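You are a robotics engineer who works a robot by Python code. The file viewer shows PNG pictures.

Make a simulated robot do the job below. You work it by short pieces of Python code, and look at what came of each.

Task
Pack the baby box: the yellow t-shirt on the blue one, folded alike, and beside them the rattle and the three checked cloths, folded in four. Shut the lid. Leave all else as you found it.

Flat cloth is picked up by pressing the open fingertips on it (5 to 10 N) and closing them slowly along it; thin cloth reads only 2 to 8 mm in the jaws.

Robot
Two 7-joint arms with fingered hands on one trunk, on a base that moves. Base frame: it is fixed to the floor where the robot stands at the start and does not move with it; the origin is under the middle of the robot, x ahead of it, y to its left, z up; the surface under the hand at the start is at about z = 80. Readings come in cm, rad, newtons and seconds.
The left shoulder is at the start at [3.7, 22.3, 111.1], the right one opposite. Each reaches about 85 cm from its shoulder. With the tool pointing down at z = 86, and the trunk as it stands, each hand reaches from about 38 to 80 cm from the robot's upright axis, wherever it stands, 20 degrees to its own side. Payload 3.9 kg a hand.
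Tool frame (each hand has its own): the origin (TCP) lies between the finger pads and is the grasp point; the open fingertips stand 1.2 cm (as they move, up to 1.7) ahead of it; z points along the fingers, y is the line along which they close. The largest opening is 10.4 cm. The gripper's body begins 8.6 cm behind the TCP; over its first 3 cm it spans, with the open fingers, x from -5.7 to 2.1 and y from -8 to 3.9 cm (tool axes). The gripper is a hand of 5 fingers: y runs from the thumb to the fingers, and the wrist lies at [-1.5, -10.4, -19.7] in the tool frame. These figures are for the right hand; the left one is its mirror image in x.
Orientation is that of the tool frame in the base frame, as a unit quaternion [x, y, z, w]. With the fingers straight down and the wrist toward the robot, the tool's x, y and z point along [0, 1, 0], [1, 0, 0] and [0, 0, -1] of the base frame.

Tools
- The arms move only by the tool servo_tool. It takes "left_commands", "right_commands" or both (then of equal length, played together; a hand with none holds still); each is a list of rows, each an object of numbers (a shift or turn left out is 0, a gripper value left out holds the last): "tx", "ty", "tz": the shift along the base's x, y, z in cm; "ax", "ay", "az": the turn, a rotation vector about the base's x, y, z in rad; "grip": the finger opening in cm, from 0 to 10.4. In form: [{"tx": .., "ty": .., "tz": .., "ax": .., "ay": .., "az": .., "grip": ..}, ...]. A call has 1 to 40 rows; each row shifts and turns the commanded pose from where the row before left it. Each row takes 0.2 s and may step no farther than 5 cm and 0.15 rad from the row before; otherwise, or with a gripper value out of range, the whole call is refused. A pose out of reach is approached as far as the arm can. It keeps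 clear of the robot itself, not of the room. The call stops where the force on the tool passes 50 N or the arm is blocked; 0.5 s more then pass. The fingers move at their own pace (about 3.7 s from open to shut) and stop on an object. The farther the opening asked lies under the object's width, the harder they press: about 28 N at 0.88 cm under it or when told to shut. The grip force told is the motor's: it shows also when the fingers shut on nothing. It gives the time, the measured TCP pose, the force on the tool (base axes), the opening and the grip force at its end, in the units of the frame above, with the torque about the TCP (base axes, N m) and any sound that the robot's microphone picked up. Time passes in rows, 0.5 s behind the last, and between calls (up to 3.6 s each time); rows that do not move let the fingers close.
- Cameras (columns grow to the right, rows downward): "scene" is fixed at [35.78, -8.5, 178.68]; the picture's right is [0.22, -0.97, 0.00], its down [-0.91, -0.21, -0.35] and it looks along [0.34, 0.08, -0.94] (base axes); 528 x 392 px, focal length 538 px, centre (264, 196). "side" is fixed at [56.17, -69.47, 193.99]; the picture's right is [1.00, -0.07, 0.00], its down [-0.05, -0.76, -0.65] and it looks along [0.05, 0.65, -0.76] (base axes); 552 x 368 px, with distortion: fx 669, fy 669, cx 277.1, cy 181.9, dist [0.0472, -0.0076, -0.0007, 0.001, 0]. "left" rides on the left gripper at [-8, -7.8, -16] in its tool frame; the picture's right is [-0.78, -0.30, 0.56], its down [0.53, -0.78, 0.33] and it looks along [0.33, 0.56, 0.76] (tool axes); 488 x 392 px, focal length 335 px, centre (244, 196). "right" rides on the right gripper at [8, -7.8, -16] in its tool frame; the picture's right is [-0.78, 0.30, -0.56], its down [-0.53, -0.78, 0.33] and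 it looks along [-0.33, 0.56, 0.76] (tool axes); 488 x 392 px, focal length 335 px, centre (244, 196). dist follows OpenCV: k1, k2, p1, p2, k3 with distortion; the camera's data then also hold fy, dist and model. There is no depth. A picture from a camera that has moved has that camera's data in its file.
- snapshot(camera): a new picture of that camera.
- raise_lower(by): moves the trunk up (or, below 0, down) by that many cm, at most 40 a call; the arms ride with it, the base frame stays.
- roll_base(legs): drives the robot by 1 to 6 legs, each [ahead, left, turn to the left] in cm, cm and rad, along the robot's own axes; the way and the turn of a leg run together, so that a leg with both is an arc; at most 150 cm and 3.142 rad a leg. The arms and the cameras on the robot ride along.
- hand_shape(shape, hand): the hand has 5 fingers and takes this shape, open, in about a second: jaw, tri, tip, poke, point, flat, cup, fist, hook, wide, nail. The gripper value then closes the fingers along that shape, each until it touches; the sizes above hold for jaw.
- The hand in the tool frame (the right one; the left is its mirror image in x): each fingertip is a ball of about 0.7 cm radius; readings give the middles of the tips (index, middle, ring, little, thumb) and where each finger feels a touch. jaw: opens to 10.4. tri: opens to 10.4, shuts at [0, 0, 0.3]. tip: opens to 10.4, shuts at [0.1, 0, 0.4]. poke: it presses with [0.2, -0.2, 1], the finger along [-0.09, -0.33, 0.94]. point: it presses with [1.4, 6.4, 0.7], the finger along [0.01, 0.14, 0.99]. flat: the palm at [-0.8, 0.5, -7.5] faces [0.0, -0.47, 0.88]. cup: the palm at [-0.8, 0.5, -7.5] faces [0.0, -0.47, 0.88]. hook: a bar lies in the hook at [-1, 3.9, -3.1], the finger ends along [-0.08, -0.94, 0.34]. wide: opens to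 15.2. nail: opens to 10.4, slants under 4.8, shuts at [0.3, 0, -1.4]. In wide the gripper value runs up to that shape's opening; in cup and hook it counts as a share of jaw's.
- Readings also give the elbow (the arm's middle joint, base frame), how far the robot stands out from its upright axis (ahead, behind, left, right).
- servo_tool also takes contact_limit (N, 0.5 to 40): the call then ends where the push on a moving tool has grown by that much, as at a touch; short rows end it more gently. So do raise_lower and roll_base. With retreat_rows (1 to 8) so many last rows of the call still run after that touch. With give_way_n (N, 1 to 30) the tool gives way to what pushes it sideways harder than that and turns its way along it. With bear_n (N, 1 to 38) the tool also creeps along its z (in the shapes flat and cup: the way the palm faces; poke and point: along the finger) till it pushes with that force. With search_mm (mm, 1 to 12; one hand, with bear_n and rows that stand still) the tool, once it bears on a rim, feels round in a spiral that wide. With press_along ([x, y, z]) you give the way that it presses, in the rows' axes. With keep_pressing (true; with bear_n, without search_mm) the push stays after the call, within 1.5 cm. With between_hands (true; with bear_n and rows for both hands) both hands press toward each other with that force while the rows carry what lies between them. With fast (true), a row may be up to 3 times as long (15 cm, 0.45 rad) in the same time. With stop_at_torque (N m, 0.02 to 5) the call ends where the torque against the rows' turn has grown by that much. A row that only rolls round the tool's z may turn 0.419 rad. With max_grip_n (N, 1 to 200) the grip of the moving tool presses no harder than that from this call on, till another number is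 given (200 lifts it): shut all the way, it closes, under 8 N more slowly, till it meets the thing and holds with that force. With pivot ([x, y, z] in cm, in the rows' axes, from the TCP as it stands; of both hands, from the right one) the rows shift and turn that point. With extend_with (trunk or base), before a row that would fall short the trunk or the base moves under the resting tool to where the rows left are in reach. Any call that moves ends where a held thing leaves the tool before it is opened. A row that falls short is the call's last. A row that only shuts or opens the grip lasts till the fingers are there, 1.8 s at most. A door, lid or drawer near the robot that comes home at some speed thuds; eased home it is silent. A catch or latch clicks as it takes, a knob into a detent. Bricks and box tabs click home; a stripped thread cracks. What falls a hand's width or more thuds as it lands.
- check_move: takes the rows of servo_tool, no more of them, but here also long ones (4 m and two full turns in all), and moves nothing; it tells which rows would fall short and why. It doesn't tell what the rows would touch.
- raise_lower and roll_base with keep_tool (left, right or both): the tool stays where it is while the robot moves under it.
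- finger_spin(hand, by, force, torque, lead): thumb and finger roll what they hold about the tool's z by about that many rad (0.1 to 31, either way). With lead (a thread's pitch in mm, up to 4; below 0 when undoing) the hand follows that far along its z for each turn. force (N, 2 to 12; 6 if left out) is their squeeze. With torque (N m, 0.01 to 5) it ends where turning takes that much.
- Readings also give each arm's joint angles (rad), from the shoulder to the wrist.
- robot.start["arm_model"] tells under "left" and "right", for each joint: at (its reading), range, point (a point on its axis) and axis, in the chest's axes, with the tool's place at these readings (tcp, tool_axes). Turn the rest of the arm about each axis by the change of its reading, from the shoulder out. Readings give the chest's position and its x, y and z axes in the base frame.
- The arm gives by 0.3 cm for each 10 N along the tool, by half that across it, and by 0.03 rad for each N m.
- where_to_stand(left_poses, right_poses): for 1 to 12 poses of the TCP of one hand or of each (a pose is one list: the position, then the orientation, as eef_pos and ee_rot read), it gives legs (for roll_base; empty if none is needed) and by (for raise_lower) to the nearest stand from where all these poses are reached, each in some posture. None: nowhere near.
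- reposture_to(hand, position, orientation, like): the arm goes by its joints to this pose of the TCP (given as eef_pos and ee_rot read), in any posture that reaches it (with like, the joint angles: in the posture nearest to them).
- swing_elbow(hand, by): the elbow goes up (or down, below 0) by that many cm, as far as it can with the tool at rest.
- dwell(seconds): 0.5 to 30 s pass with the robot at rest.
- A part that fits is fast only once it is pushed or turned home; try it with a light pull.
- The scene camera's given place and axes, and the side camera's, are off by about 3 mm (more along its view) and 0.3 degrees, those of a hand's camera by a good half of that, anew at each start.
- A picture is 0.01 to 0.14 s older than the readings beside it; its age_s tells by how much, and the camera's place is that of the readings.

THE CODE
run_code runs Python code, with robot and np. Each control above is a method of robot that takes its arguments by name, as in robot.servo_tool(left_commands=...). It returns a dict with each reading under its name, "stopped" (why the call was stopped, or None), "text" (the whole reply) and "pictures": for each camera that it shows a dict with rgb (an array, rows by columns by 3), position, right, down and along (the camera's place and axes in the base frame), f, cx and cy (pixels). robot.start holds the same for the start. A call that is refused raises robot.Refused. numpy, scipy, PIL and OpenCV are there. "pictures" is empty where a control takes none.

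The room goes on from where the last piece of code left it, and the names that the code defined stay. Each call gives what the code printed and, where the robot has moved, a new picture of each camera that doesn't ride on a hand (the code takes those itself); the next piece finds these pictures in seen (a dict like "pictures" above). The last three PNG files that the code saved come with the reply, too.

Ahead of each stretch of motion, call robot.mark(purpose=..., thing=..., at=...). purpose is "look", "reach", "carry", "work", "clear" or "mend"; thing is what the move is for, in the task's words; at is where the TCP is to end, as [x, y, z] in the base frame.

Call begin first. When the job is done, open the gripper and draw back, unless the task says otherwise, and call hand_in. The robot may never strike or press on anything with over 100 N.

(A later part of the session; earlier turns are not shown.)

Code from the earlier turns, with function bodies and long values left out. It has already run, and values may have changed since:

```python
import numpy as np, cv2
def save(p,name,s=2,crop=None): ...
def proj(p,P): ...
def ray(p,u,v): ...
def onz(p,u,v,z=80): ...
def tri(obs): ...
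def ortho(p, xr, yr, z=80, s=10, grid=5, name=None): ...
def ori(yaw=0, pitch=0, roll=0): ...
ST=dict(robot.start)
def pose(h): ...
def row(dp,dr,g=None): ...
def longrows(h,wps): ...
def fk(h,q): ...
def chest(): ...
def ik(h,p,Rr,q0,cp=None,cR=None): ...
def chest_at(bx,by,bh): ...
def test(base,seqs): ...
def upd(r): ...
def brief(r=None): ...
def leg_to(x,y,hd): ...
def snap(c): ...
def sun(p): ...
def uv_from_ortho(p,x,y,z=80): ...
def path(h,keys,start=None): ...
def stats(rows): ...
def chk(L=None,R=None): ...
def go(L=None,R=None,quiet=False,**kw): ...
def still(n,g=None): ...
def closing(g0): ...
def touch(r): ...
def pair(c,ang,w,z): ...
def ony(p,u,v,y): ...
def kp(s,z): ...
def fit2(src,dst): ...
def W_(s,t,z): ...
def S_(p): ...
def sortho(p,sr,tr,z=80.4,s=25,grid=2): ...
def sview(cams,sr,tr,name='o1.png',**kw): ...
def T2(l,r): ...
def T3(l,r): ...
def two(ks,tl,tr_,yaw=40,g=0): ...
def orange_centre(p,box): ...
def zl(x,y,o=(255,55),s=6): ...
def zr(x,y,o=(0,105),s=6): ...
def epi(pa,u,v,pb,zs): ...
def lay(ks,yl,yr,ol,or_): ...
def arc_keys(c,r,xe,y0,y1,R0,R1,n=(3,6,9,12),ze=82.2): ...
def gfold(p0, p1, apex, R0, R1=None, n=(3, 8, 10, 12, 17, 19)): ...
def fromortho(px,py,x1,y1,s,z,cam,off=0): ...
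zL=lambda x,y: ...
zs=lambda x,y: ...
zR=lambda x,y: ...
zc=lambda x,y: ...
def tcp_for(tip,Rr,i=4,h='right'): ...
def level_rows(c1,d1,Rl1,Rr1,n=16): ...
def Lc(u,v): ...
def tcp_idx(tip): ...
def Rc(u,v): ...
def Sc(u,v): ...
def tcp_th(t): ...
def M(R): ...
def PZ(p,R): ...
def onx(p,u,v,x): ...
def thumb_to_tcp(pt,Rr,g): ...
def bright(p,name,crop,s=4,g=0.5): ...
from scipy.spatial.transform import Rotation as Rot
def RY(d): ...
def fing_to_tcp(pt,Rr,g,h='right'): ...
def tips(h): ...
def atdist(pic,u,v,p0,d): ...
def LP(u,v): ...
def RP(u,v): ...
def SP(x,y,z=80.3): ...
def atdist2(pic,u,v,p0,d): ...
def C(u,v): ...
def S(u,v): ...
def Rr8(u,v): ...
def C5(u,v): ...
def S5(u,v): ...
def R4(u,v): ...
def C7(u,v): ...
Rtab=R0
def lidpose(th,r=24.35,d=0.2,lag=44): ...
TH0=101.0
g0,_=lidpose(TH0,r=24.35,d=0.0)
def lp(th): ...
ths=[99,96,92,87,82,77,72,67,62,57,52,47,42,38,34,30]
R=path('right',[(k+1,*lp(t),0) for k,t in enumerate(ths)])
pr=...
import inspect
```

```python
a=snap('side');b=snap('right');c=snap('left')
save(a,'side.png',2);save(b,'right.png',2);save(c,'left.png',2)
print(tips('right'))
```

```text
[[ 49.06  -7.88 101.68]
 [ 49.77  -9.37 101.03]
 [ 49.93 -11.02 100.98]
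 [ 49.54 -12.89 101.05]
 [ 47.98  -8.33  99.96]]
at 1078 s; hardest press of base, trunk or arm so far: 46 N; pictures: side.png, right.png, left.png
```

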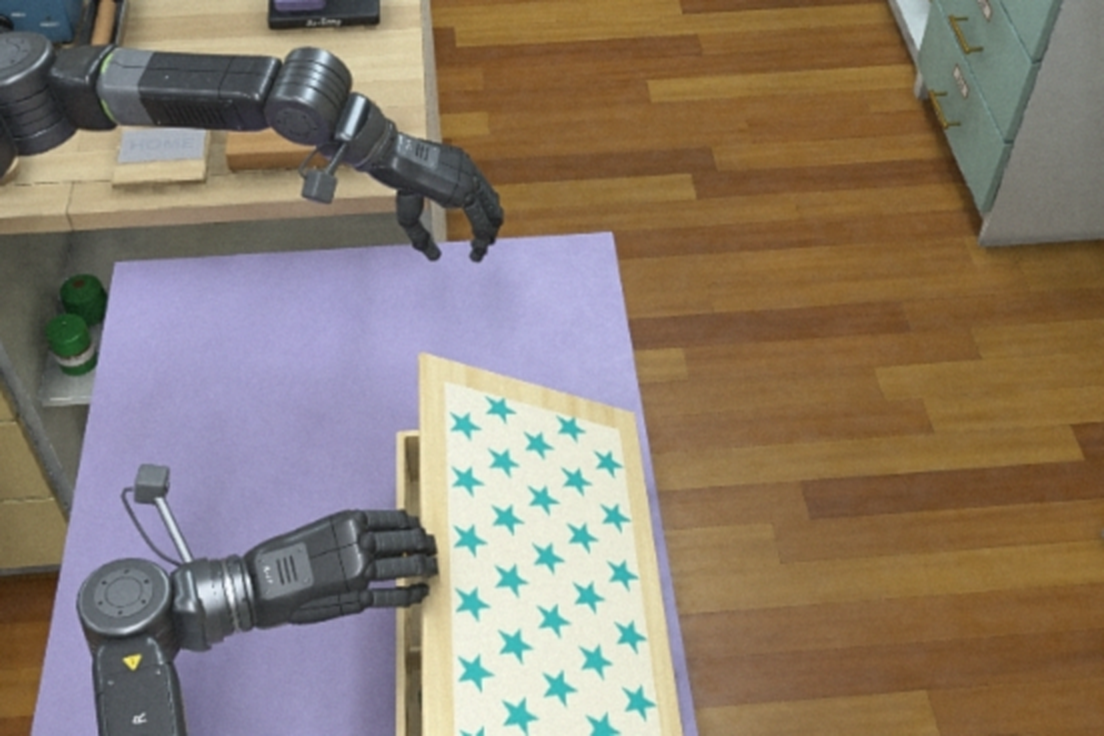

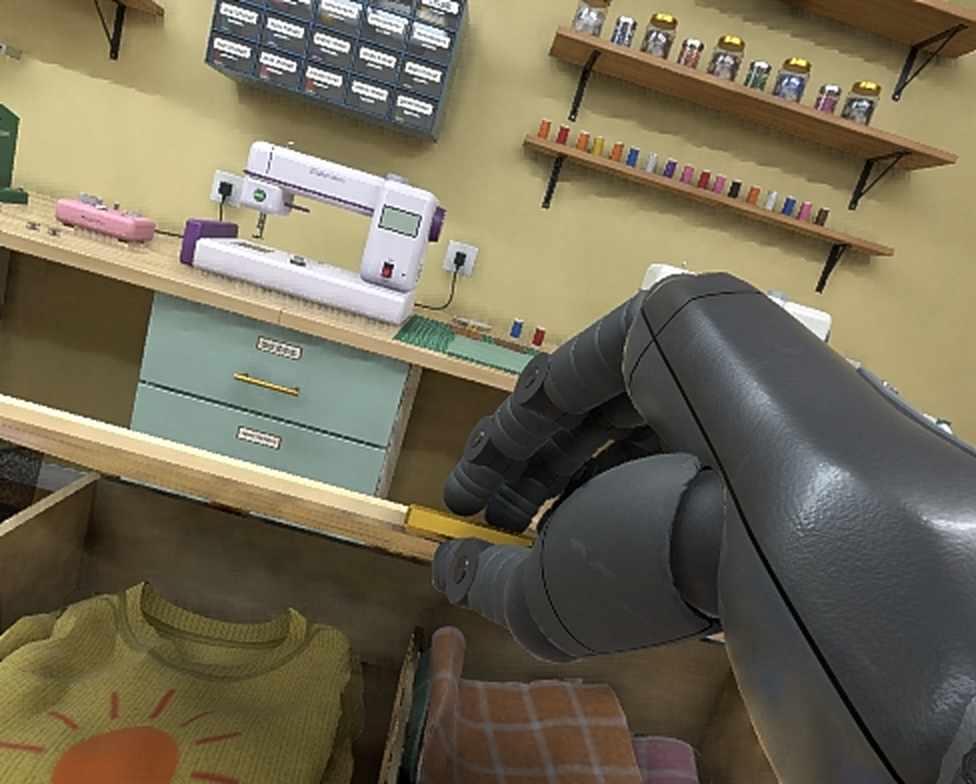

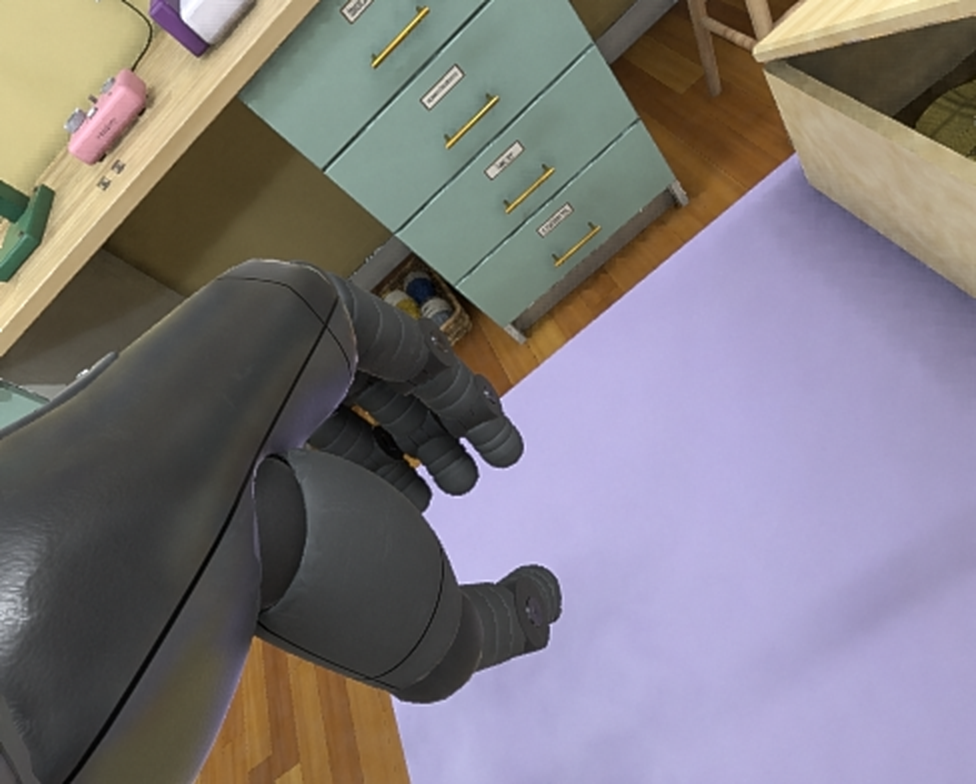

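```python
def lq(t):
    p,Rr=lp(t); return p+np.array([-0.05,-0.1,0]),Rr
robot.mark(purpose='work',thing='lid of the baby box',at=[45.3,-8.4,88.9])
ts=[27,23.5,20,16.5,13,10,7.5,5.5,4]
Rw=path('right',[(k+1,*lq(t),0) for k,t in enumerate(ts)])
if chk(R=Rw):
    r=go(R=Rw,contact_limit=12)
    print(tips('right'))
    save(snap('right'),'right.png',2)
```

```text
R (9, np.float64(1.49), np.float64(0.027))
['every row is in reach']
t=1082.6 stopped=None
left: p=[52.88, 30.77, 96.04] F=[0.0, -0.3, 0.1] gap=3.01 gf=0.1 q=[1.6, 1.06, -1.38, 1.52, 1.36, -0.94, 0.24]
right: p=[45.39, -8.43, 90.61] F=[-0.9, 1.5, 1.3] gap=0.57 gf=7.6 q=[1.25, 0.57, -1.89, 2.17, -0.71, -1.63, 2.1]
[[ 45.77  -7.88  91.31]
 [ 46.66  -9.34  90.88]
 [ 47.04 -11.03  90.93]
 [ 46.43 -12.82  90.77]
 [ 44.82  -8.16  89.07]]
at 1083 s; hardest press of base, trunk or arm so far: 46 N; pictures: scene, side, right.png
```

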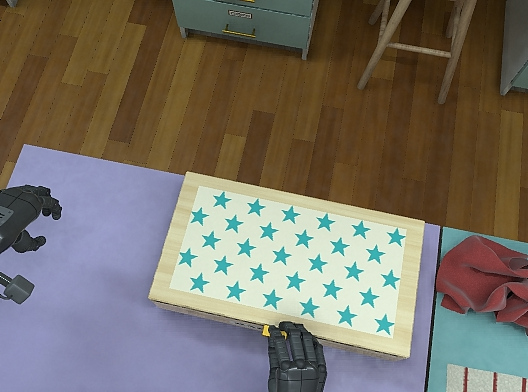

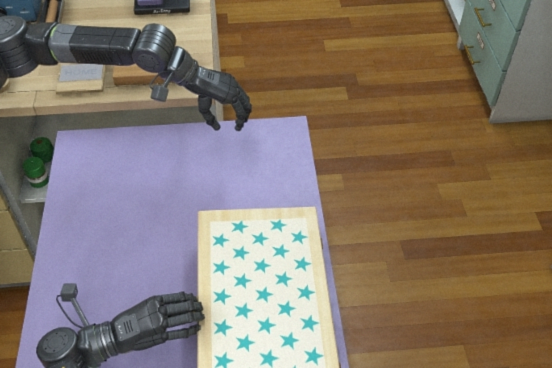

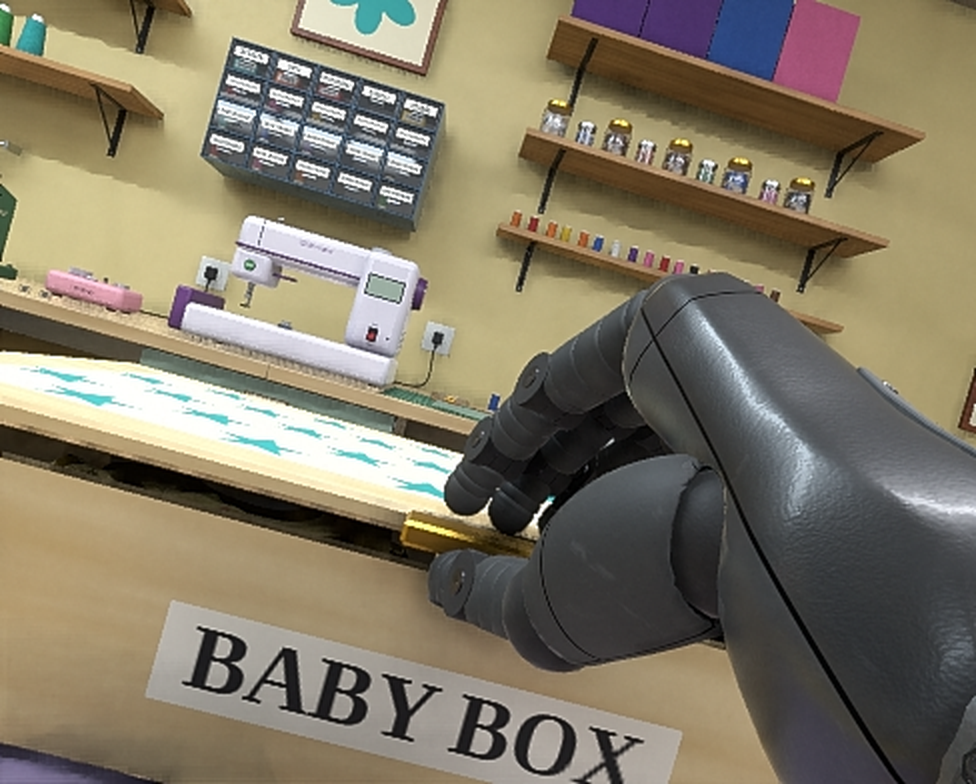

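```python
p0,r0=pose('right')
Rw=[row(np.array([0.03,0,dz]),np.zeros(3),0) for dz in (-0.45,-0.4,-0.3,-0.25,-0.2,-0.15,-0.15)]
r=go(R=Rw,contact_limit=4)
print(r['text'][-600:])
print(tips('right'))
save(snap('right'),'right.png',2)
```

```text
t=1083.9 stopped=stopped in row 4 (right hand): the force on the tool changed by as much as was asked; the commanded pose now lies on the row's line, as far along as the tool got
left: p=[52.88, 30.72, 96.03] F=[-0.2, -0.3, 0.1] gap=3.01 gf=0.0 q=[1.6, 1.06, -1.38, 1.52, 1.36, -0.94, 0.24]
right: p=[45.36, -8.43, 89.79] F=[-2.0, 1.5, 0.3] gap=0.53 gf=7.5 q=[1.23, 0.56, -1.9, 2.15, -0.73, -1.63, 2.11]
8, 2.108]
right_elbow: [31.6, -45.2, 98.4]
right joints allow a turn about the tool's z of: [1.92, -2.443]
trunk travel left (down, up): [-23.0, 16.1]
robot x, y, heading: [-3.22, -11.76, 0.144]
stands out: [68.0, 40.0, 57.0, 45.0]
chest position: [-3.27, -11.6, 111.46]
chest axes: [[0.9847, 0.146, -0.095], [-0.1467, 0.9892, -0.0011], [0.0938, 0.015, 0.9955]]
heard: thud
hardest press of base, trunk or arm so far: 46 N
stops so far: 1
stopped in row 4 (right hand): the force on the tool changed by as much as was asked; the commanded pose now lies on the row's line, as far along as the tool got
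[[ 45.74  -7.88  90.49]
 [ 46.61  -9.36  90.11]
 [ 47.   -11.04  90.12]
 [ 46.17 -12.91  90.02]
 [ 44.84  -8.22  88.08]]
at 1084 s; hardest press of base, trunk or arm so far: 46 N; pictures: scene, side, right.png
```

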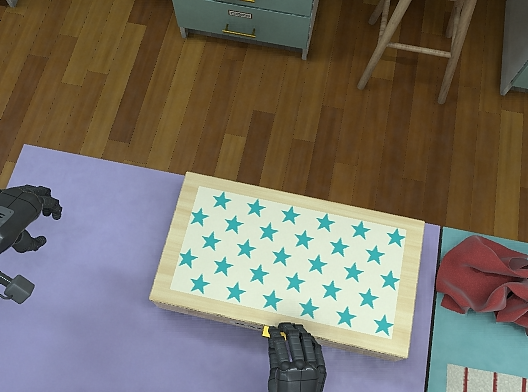

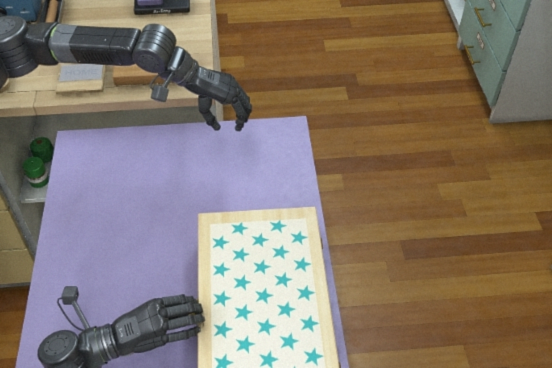

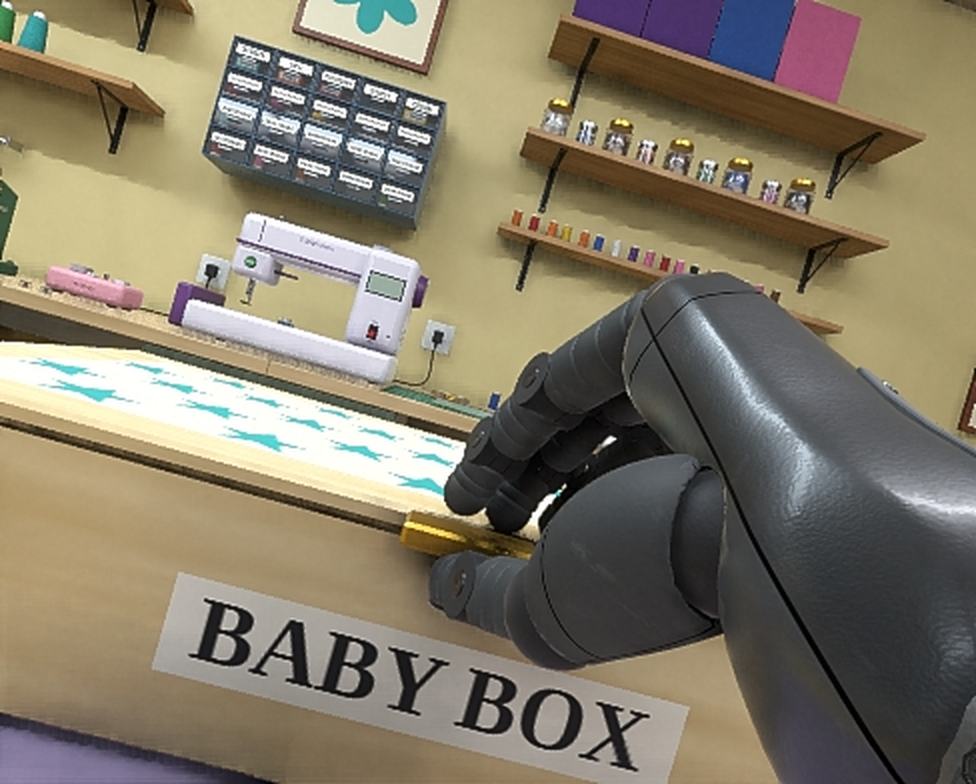

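```python
b=snap('right')
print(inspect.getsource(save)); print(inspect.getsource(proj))
from PIL import Image
im=Image.fromarray(b['rgb']).crop((0,160,280,320)).resize((1400,800),Image.BICUBIC); im.save('z.png')
for y in (-6,-3,0,3):
    print(y,[np.round(proj(b,[46.2,y,z]),1) for z in (88.4,88.6,88.8,89.4)])
print(r['text'])
```

```text
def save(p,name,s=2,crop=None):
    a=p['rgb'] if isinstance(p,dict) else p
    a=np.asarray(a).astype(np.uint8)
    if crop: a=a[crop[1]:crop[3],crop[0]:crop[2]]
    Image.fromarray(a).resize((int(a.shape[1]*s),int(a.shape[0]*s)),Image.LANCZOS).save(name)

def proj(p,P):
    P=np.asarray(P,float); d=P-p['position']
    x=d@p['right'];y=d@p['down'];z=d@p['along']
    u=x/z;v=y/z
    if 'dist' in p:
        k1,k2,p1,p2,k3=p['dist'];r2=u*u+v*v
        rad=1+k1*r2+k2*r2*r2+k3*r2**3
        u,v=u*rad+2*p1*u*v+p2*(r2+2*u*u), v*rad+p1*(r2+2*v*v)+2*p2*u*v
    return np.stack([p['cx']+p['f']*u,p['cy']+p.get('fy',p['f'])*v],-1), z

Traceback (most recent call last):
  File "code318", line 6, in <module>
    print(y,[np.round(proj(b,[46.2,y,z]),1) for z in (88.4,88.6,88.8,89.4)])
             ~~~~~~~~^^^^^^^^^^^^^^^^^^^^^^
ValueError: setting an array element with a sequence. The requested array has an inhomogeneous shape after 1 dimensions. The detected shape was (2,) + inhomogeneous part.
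at 1084 s; hardest press of base, trunk or arm so far: 46 N; pictures: z.png
```

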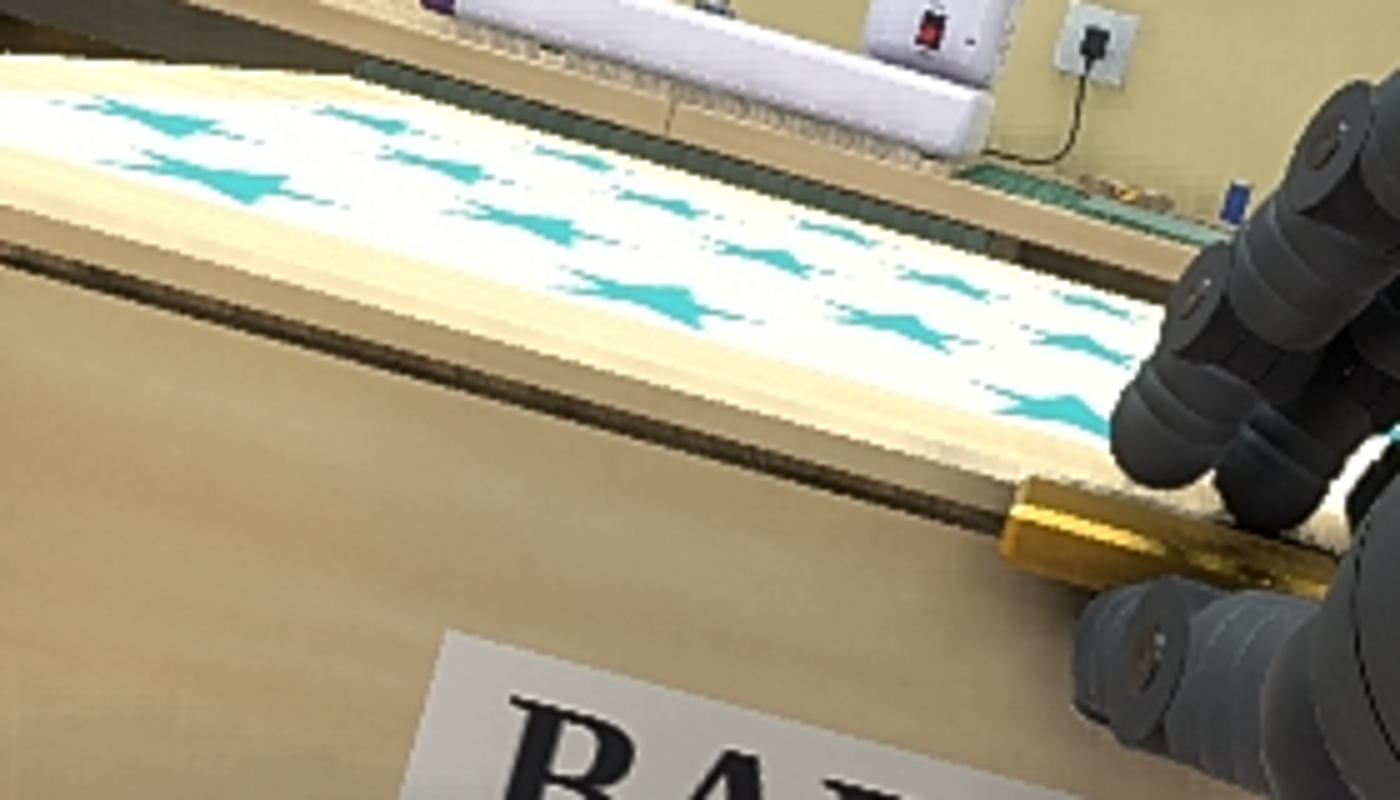

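```python
def onx(p,u,v,x):
    d=np.array(p['along'])+np.array(p['right'])*(u-p['cx'])/p['f']+np.array(p['down'])*(v-p['cy'])/p['f']
    s=(x-p['position'][0])/d[0]; return np.round(np.array(p['position'])+s*d,2)
g=b['rgb'].astype(float).mean(2)
for u in (20,80,140,190):
    v0=int(160+50+u*0.278)
    print(u,[(v,int(g[v,u])) for v in range(v0-14,v0+9)])
for (u,v) in ((80,160+64),(80,160+71),(80,160+76)):
    print(onx(b,u,v,46.2))
print(r['text'])
```

```text
20 [(201, 232), (202, 219), (203, 220), (204, 222), (205, 228), (206, 166), (207, 148), (208, 151), (209, 153), (210, 153), (211, 156), (212, 167), (213, 111), (214, 40), (215, 49), (216, 49), (217, 32), (218, 87), (219, 170), (220, 154), (221, 155), (222, 155), (223, 156)]
80 [(218, 236), (219, 222), (220, 225), (221, 226), (222, 223), (223, 137), (224, 147), (225, 149), (226, 148), (227, 146), (228, 152), (229, 147), (230, 49), (231, 59), (232, 58), (233, 31), (234, 28), (235, 159), (236, 151), (237, 147), (238, 144), (239, 146), (240, 146)]
140 [(234, 236), (235, 228), (236, 226), (237, 229), (238, 235), (239, 158), (240, 131), (241, 137), (242, 140), (243, 145), (244, 148), (245, 156), (246, 98), (247, 57), (248, 69), (249, 47), (250, 31), (251, 101), (252, 149), (253, 141), (254, 139), (255, 140), (256, 139)]
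190 [(248, 231), (249, 197), (250, 200), (251, 201), (252, 213), (253, 140), (254, 126), (255, 129), (256, 125), (257, 126), (258, 125), (259, 132), (260, 55), (261, 63), (262, 68), (263, 39), (264, 29), (265, 122), (266, 123), (267, 120), (268, 118), (269, 119), (270, 120)]
[46.2   0.85 89.22]
[46.2   0.74 88.83]
[46.2   0.67 88.54]
t: 1083.9
left_eef_pos: [52.88, 30.72, 96.03]
left_ee_rot: [0.744, 0.664, 0.043, 0.05]
left_ft_force: [-0.2, -0.3, 0.1]
left_torque: [0.06, -0.02, 0.01]
left_finger_gap: 3.01
left_finger_force: 0.0
left_shape: jaw
left_fingertips: [[-0.55, 2.17, 0.36], [1.05, 2.21, 0.38], [2.88, 2.25, 0.0], [4.33, 2.48, -1.22], [0.06, -2.34, 0.28]]
left_joint angles: [1.604, 1.056, -1.382, 1.517, 1.365, -0.941, 0.239]
left_elbow: [10.9, 40.8, 110.4]
right_eef_pos: [45.36, -8.43, 89.79]
right_ee_rot: [0.572, 0.645, 0.473, 0.182]
right_ft_force: [-2.0, 1.5, 0.3]
right_torque: [-0.38, -0.14, -0.25]
right_finger_gap: 0.53
right_finger_force: 7.5
right_shape: jaw
right_fingertips: [[0.61, 0.73, 0.18], [-1.1, 1.07, 0.44], [-2.73, 1.46, 0.06], [-4.23, 1.1, -1.28], [-0.19, -1.72, 0.51]]
right_touch: [-, [-1.54, 0.87, 1.21], [-3.09, 1.1, 0.86], [-4.67, 1.02, -0.45], [0.05, -1.2, 0.08]]
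right_joint angles: [1.229, 0.564, -1.897, 2.152, -0.728, -1.628, 2.108]
right_elbow: [31.6, -45.2, 98.4]
right joints allow a turn about the tool's z of: [1.92, -2.443]
trunk travel left (down, up): [-23.0, 16.1]
robot x, y, heading: [-3.22, -11.76, 0.144]
stands out: [68.0, 40.0, 57.0, 45.0]
chest position: [-3.27, -11.6, 111.46]
chest axes: [[0.9847, 0.146, -0.095], [-0.1467, 0.9892, -0.0011], [0.0938, 0.015, 0.9955]]
heard: thud
hardest press of base, trunk or arm so far: 46 N
stops so far: 1
stopped in row 4 (right hand): the force on the tool changed by as much as was asked; the commanded pose now lies on the row's line, as far along as the tool got
at 1084 s; hardest press of base, trunk or arm so far: 46 N; pictures: none, as the robot has not moved
```

```python
p0,r0=pose('right')
robot.mark(purpose='clear',thing='lid of the baby box',at=[35,-11,93.5])
Rw=still(3,2.6)+path('right',[(3,p0+np.array([-2.6,-0.3,0.0]),None,3.5),(8,[35,-11,93.5],None,4.5)])
if chk(R=Rw):
    r=go(R=Rw)
    print([l for l in r['text'].split('\n') if 'heard' in l or 'elbow' in l])
    b=snap('right');save(b,'right.png',2)
    c=snap('left');save(c,'left.png',2)
```

```text
R (11, np.float64(2.32), np.float64(0.0))
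['every row is in reach']
t=1087.4 stopped=None
left: p=[52.86, 30.75, 96.03] F=[-0.1, -0.1, 0.1] gap=3.01 gf=0.0 q=[1.6, 1.06, -1.38, 1.52, 1.36, -0.94, 0.24]
right: p=[35.07, -10.97, 93.53] F=[1.1, 1.5, 0.7] gap=4.38 gf=0.1 q=[0.98, 0.6, -1.81, 2.49, -0.95, -1.79, 1.78]
['left_elbow: [10.9, 40.8, 110.4]', 'right_elbow: [27.6, -46.7, 93.0]']
at 1087 s; hardest press of base, trunk or arm so far: 46 N; pictures: scene, side, right.png, left.png
```

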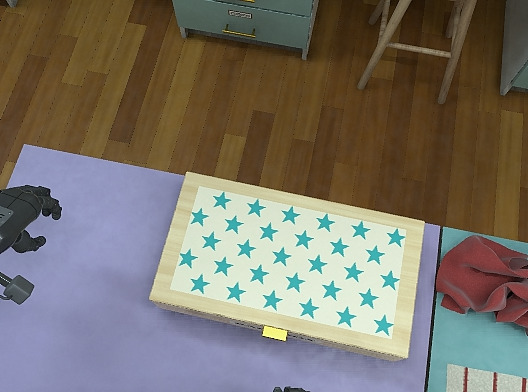

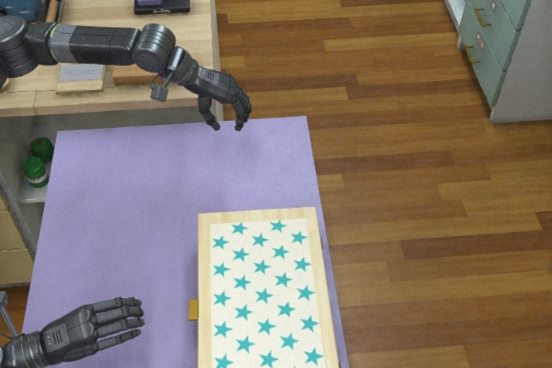

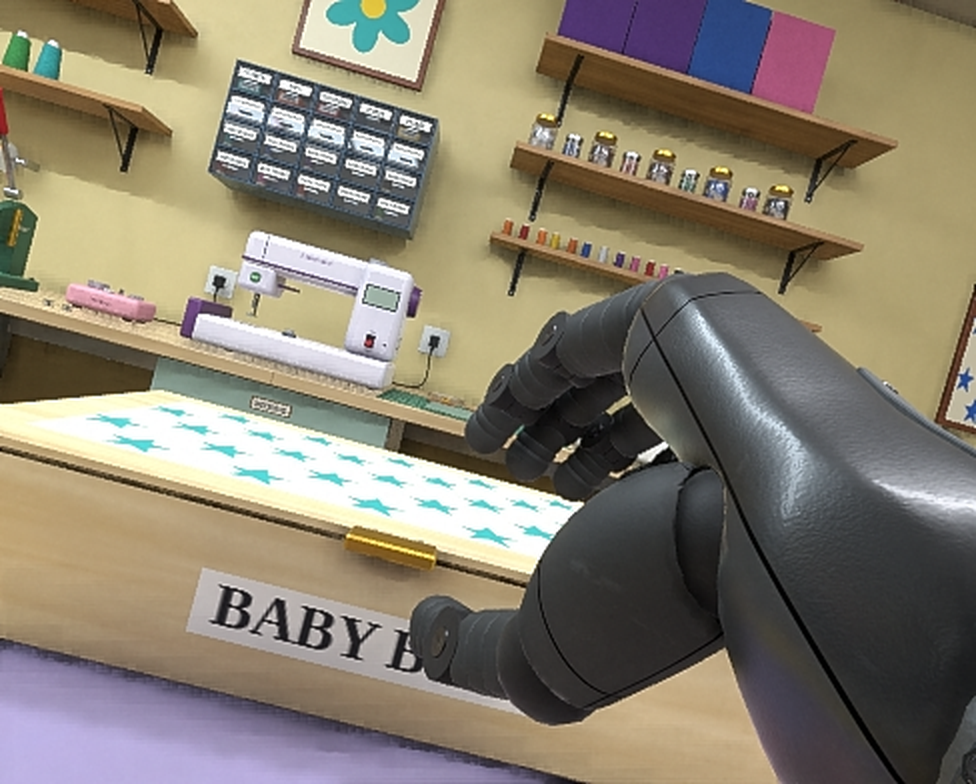

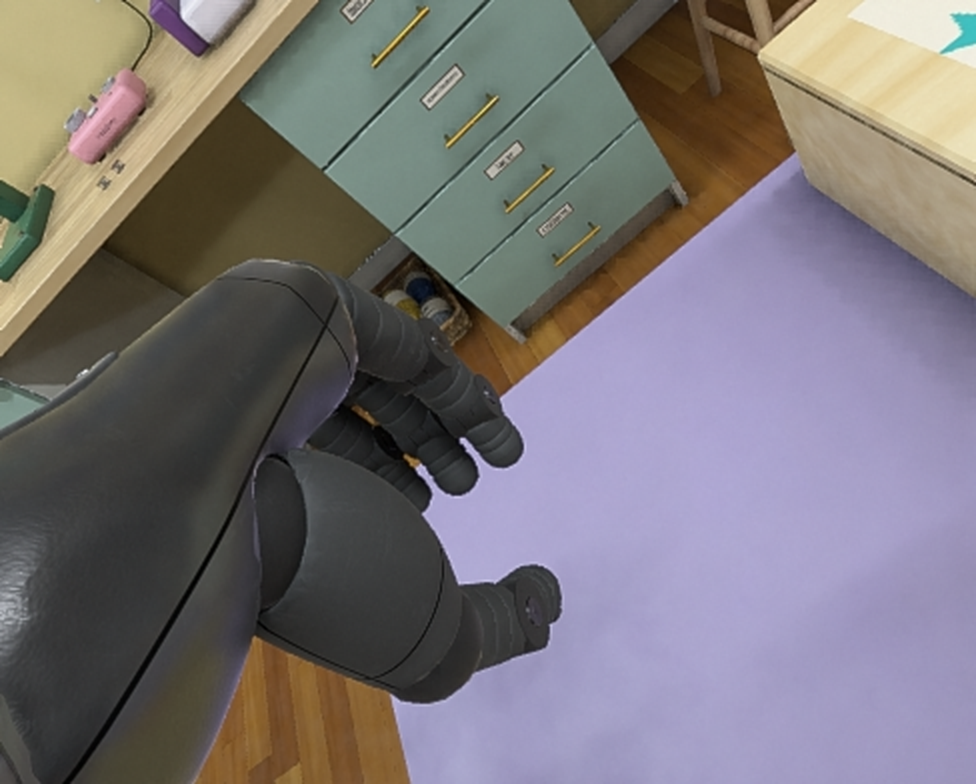

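```python
save(c,'zl.png',8,(370,0,488,110))
save(b,'zr.png',5,(0,190,270,330))
def ony(p,u,v,y):
    d=np.array(p['along'])+np.array(p['right'])*(u-p['cx'])/p['f']+np.array(p['down'])*(v-p['cy'])/p['f']
    s=(y-p['position'][1])/d[1]; return np.round(np.array(p['position'])+s*d,2)
g=c['rgb'].astype(float).mean(2)
for u in (392,420,450,480):
    col=g[:130,u]; vm=int(np.argmin(col[25:110]))+25
    base=np.median(col[vm+4:vm+8]); dark=col[vm]
    w=np.clip((base-col[vm-4:vm+5])/(base-45),0,1).sum()
    print('side',u,vm,int(dark),int(base),round(w,2),ony(c,u,vm-w/2,13.4),ony(c,u,vm+w/2,13.4))
g=b['rgb'].astype(float).mean(2)
for u in (10,60,120,160,240):
    v0=int(223+u*0.262); col=g[:,u]; vm=int(np.argmin(col[v0-6:v0+7]))+v0-6
    base=np.median(col[vm+4:vm+8])
    w=np.clip((base-col[vm-4:vm+4])/(base-45),0,1).sum()
    print('front',u,vm,int(col[vm]),int(base),round(w,2),onx(b,u,vm-w/2,46.2),onx(b,u,vm+w/2,46.2))
```

```text
side 392 65 60 62 0.13 [69.64 13.4  84.68] [69.65 13.4  84.66]
side 420 103 85 100 0.8 [66.76 13.4  80.74] [66.82 13.4  80.56]
side 450 71 90 146 1.06 [60.5  13.4  89.24] [60.53 13.4  89.11]
side 480 87 67 156 1.75 [57.7  13.4  89.36] [57.73 13.4  89.16]
front 10 227 23 165 2.79 [46.2   8.34 88.89] [46.2   8.28 88.65]
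front 60 240 47 156 2.78 [46.2   3.87 88.88] [46.2   3.81 88.64]
front 120 256 43 147 2.82 [46.2  -1.58 88.84] [46.2  -1.64 88.59]
front 160 266 31 135 2.85 [46.2  -5.25 88.87] [46.2  -5.32 88.62]
front 240 286 51 147 2.8 [ 46.2  -12.71  88.93] [ 46.2  -12.78  88.68]
at 1087 s; hardest press of base, trunk or arm so far: 46 N; pictures: zl.png, zr.png
```

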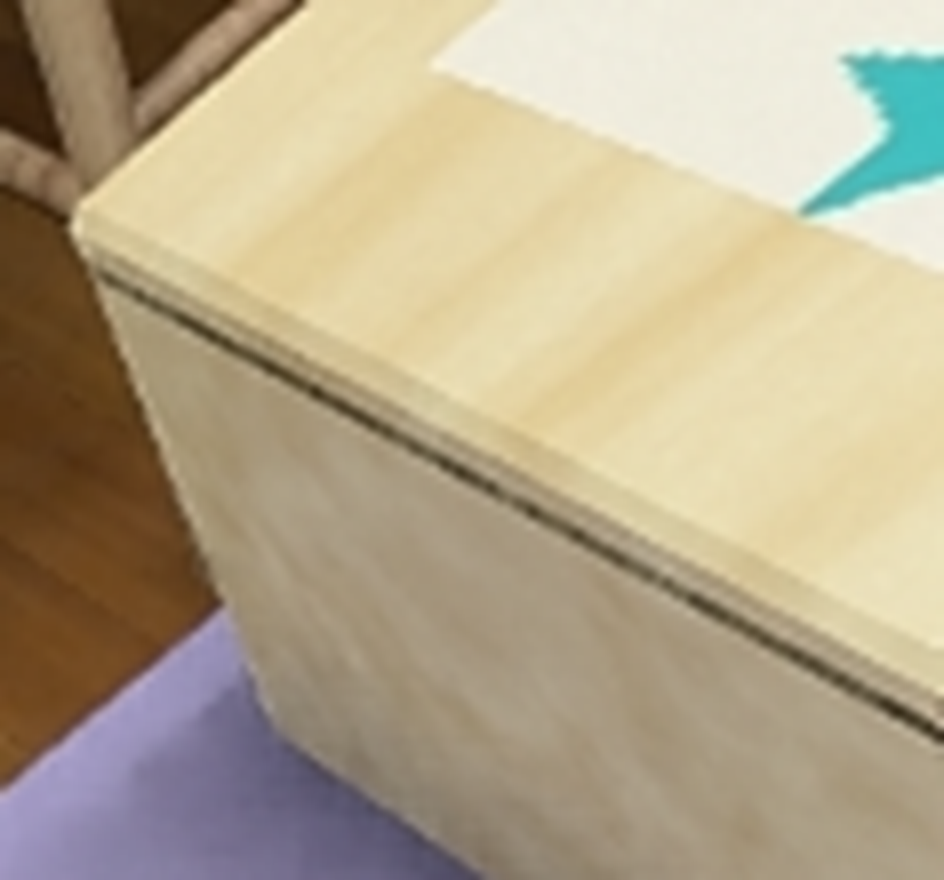

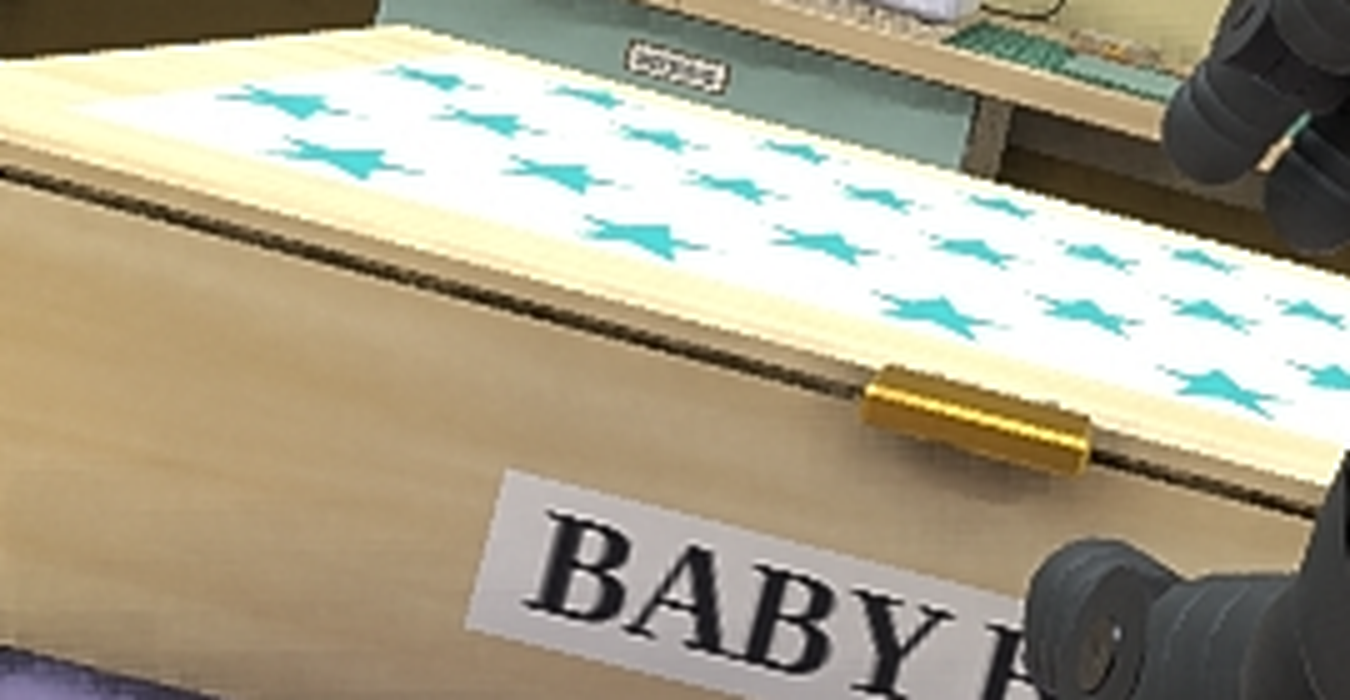

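```python
pl,rl=pose('left');pr,rr=pose('right')
L=path('left',[(10,[46,29,102],None,8)])
Rw=path('right',[(10,[34,-15,103],None,8)])
ok=chk(L,Rw)
```

```text
L (10, np.float64(0.93), np.float64(0.0))
R (10, np.float64(1.03), np.float64(0.0))
['right hand would fall short: row 2, 3, 4, 5, 6, 7, 8, 9, 10 (row 2: joint 4 at its end (1 is at the shoulder); short by 1.3 cm and 0.0 rad; the last pose is in reach with the trunk moved by 10.0 cm; with extend_with the robot looks for a place from which the rows are in reach)']
at 1087 s; hardest press of base, trunk or arm so far: 46 N; pictures: scene, side
```

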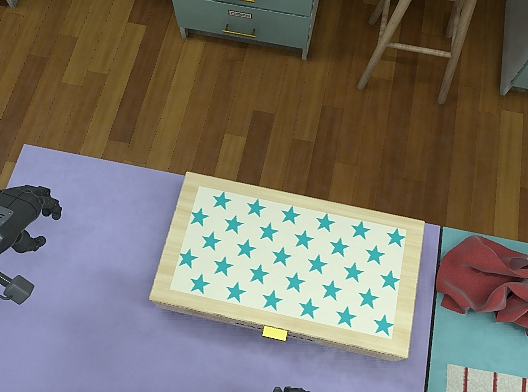

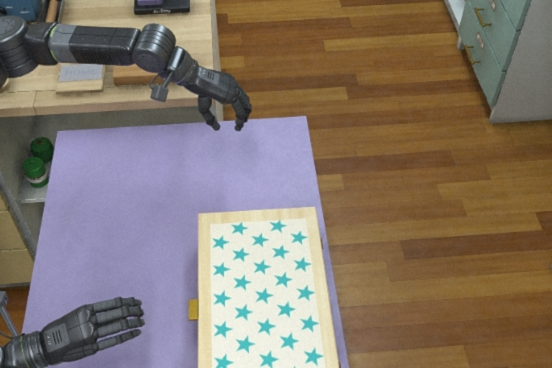

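```python
L=path('left',[(10,[47,29,103],None,8)])
best=None
for tgt,rot in (([36,-19,103],Rot.from_euler('z',-20,degrees=True)*rr),([37,-14,104],rr),([38,-11,104],rr)):
    Rw=path('right',[(10,tgt,rot,8)])
    if chk(L,Rw):
        q,e,er,J=ik('right',tgt,rot,np.array(ST['right_joint angles']))
        print(tgt,np.round(q,2),round(e,2),np.round(J[3],1))
        best=(tgt,Rw);break
if best:
    robot.mark(purpose='clear',thing='baby box',at=best[0])
    r=go(L,best[1],contact_limit=None) if False else go(L,best[1])
    print([l for l in r['text'].split('\n') if 'heard' in l or 'elbow' in l])
```

```text
L (10, np.float64(0.93), np.float64(0.0))
R (10, np.float64(1.25), np.float64(0.035))
['right hand would fall short: row 2, 3, 4, 5, 6, 7, 8, 9, 10 (row 2: joint 4 at its end (1 is at the shoulder); short by 1.4 cm and 0.035 rad; the last pose is in reach with the trunk moved by 10.0 cm; with extend_with the robot looks for a place from which the rows are in reach)']
L (10, np.float64(0.93), np.float64(0.0))
R (10, np.float64(1.11), np.float64(0.0))
['right hand would fall short: row 2, 3, 4, 5, 6, 7, 8, 9, 10 (row 2: joint 4 at its end (1 is at the shoulder); short by 1.2 cm and 0.0 rad; the last pose is in reach with the trunk moved by 10.0 cm; with extend_with the robot looks for a place from which the rows are in reach)']
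L (10, np.float64(0.93), np.float64(0.0))
R (10, np.float64(1.09), np.float64(0.0))
['right hand would fall short: row 2, 3, 4, 5, 6, 7, 8, 9, 10 (row 2: joint 4 at its end (1 is at the shoulder); short by 0.8 cm and 0.0 rad; the last pose is in reach with the trunk moved by 5.0 cm; with extend_with the robot looks for a place from which the rows are in reach)']
at 1087 s; hardest press of base, trunk or arm so far: 46 N; pictures: scene, side
```

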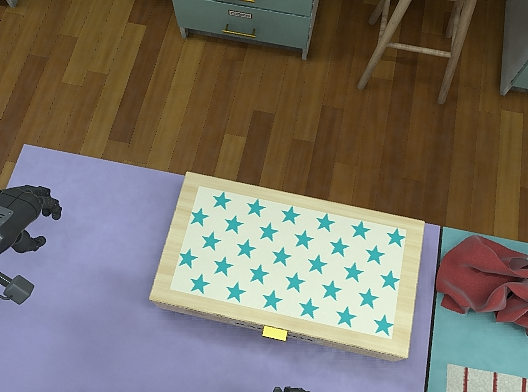

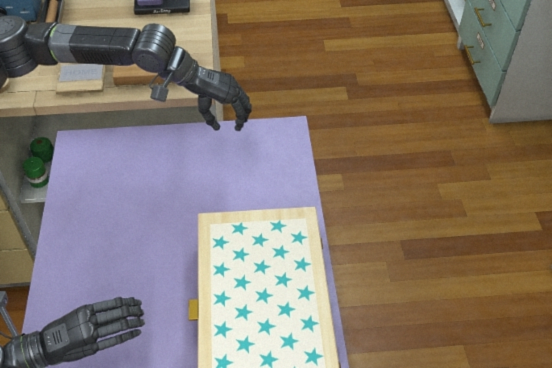

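```python
robot.mark(purpose='clear',thing='baby box',at=[35,-11,103.5])
r=upd(robot.raise_lower(by=10));brief(r)
print([l for l in r['text'].split('\n') if 'heard' in l or 'elbow' in l])
s=snap('scene');d=snap('side')
a0=robot.start['pictures']
Image.fromarray(np.hstack([a0['scene']['rgb'],s['rgb']])).resize((1584,588),Image.LANCZOS).save('cmp_scene.png')
Image.fromarray(np.hstack([a0['side']['rgb'],d['rgb']])).resize((1656,552),Image.LANCZOS).save('cmp_side.png')
```

```text
t=1089.2 stopped=None
left: p=[52.79, 30.8, 105.98] F=[-0.1, -0.4, 0.3] gap=3.01 gf=0.0 q=[1.17, 0.88, -0.8, 1.4, 1.15, -1.17, 0.1]
right: p=[35.03, -10.91, 103.47] F=[0.4, 1.8, 0.7] gap=4.38 gf=0.1 q=[0.05, 0.44, -0.92, 2.43, -1.04, -1.03, 1.37]
['left_elbow: [11.9, 37.7, 113.9]', 'right_elbow: [5.8, -45.6, 91.3]']
at 1089 s; hardest press of base, trunk or arm so far: 46 N; pictures: scene, side, cmp_scene.png, cmp_side.png
```

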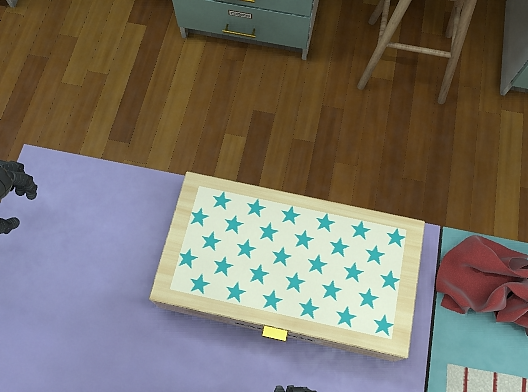

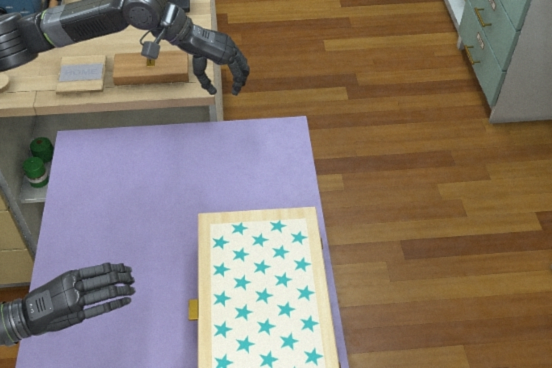

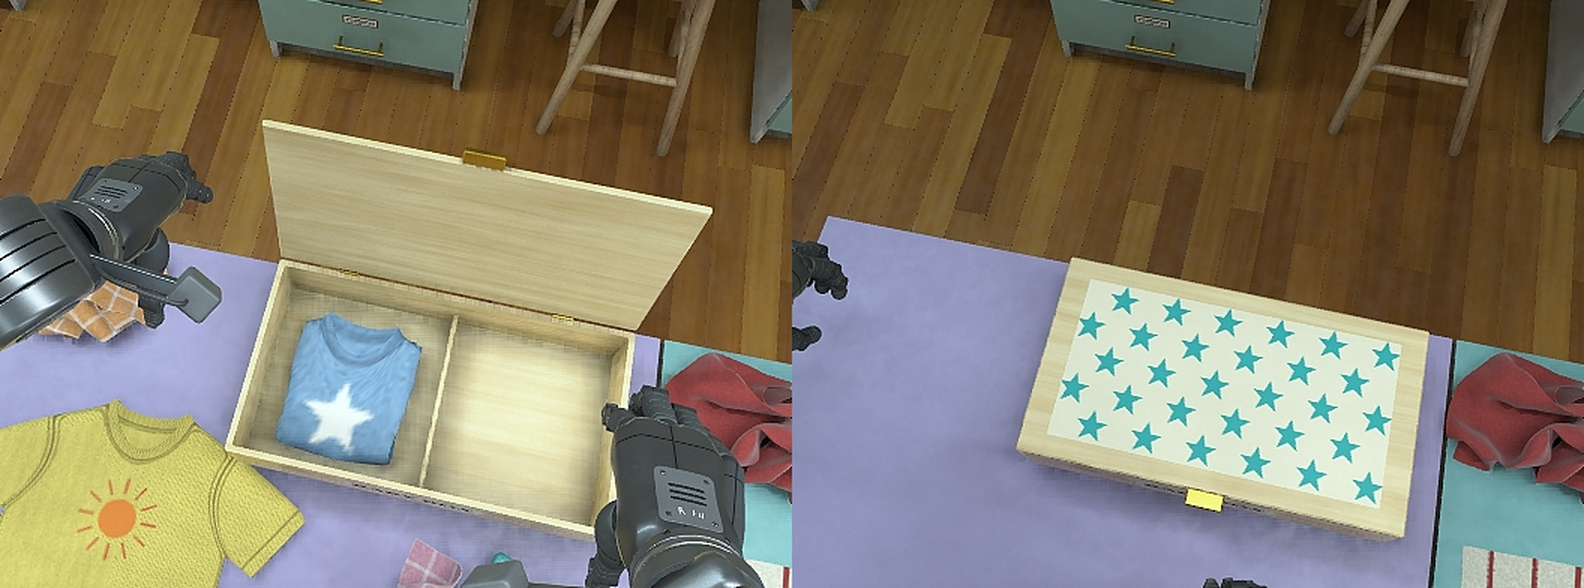

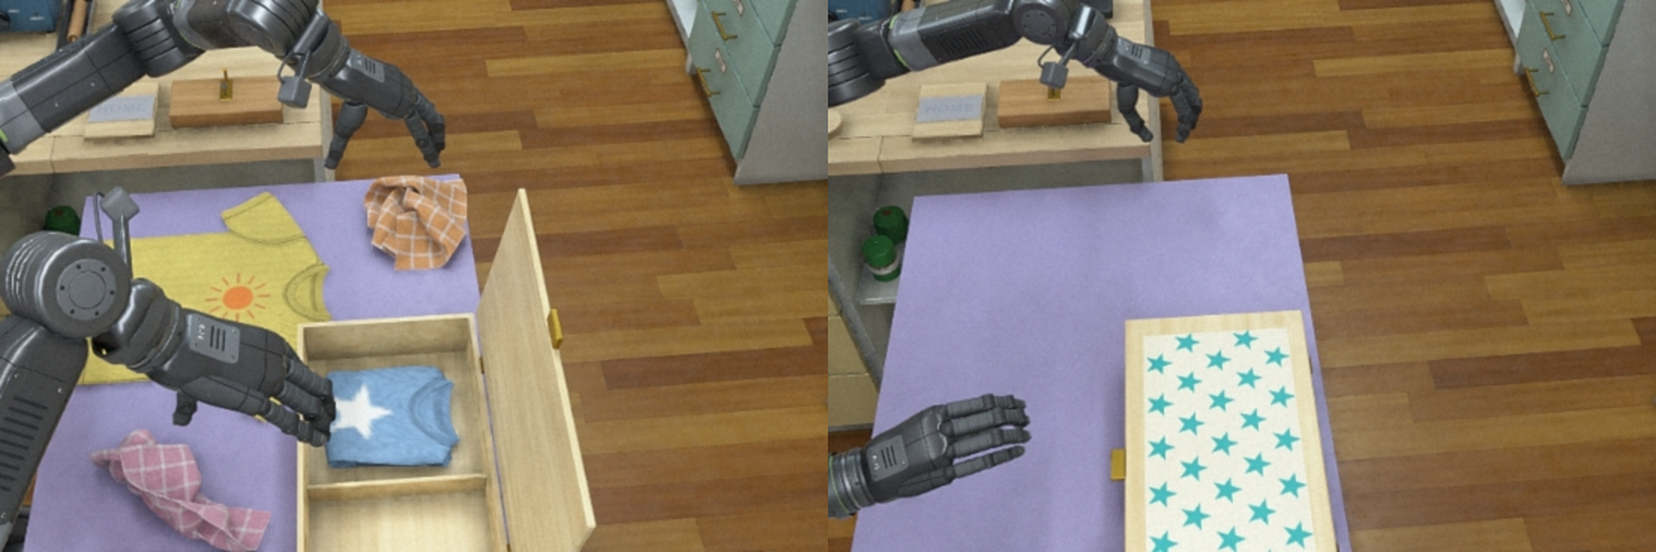

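Request:
hand_in()

```text
Handed in.
```

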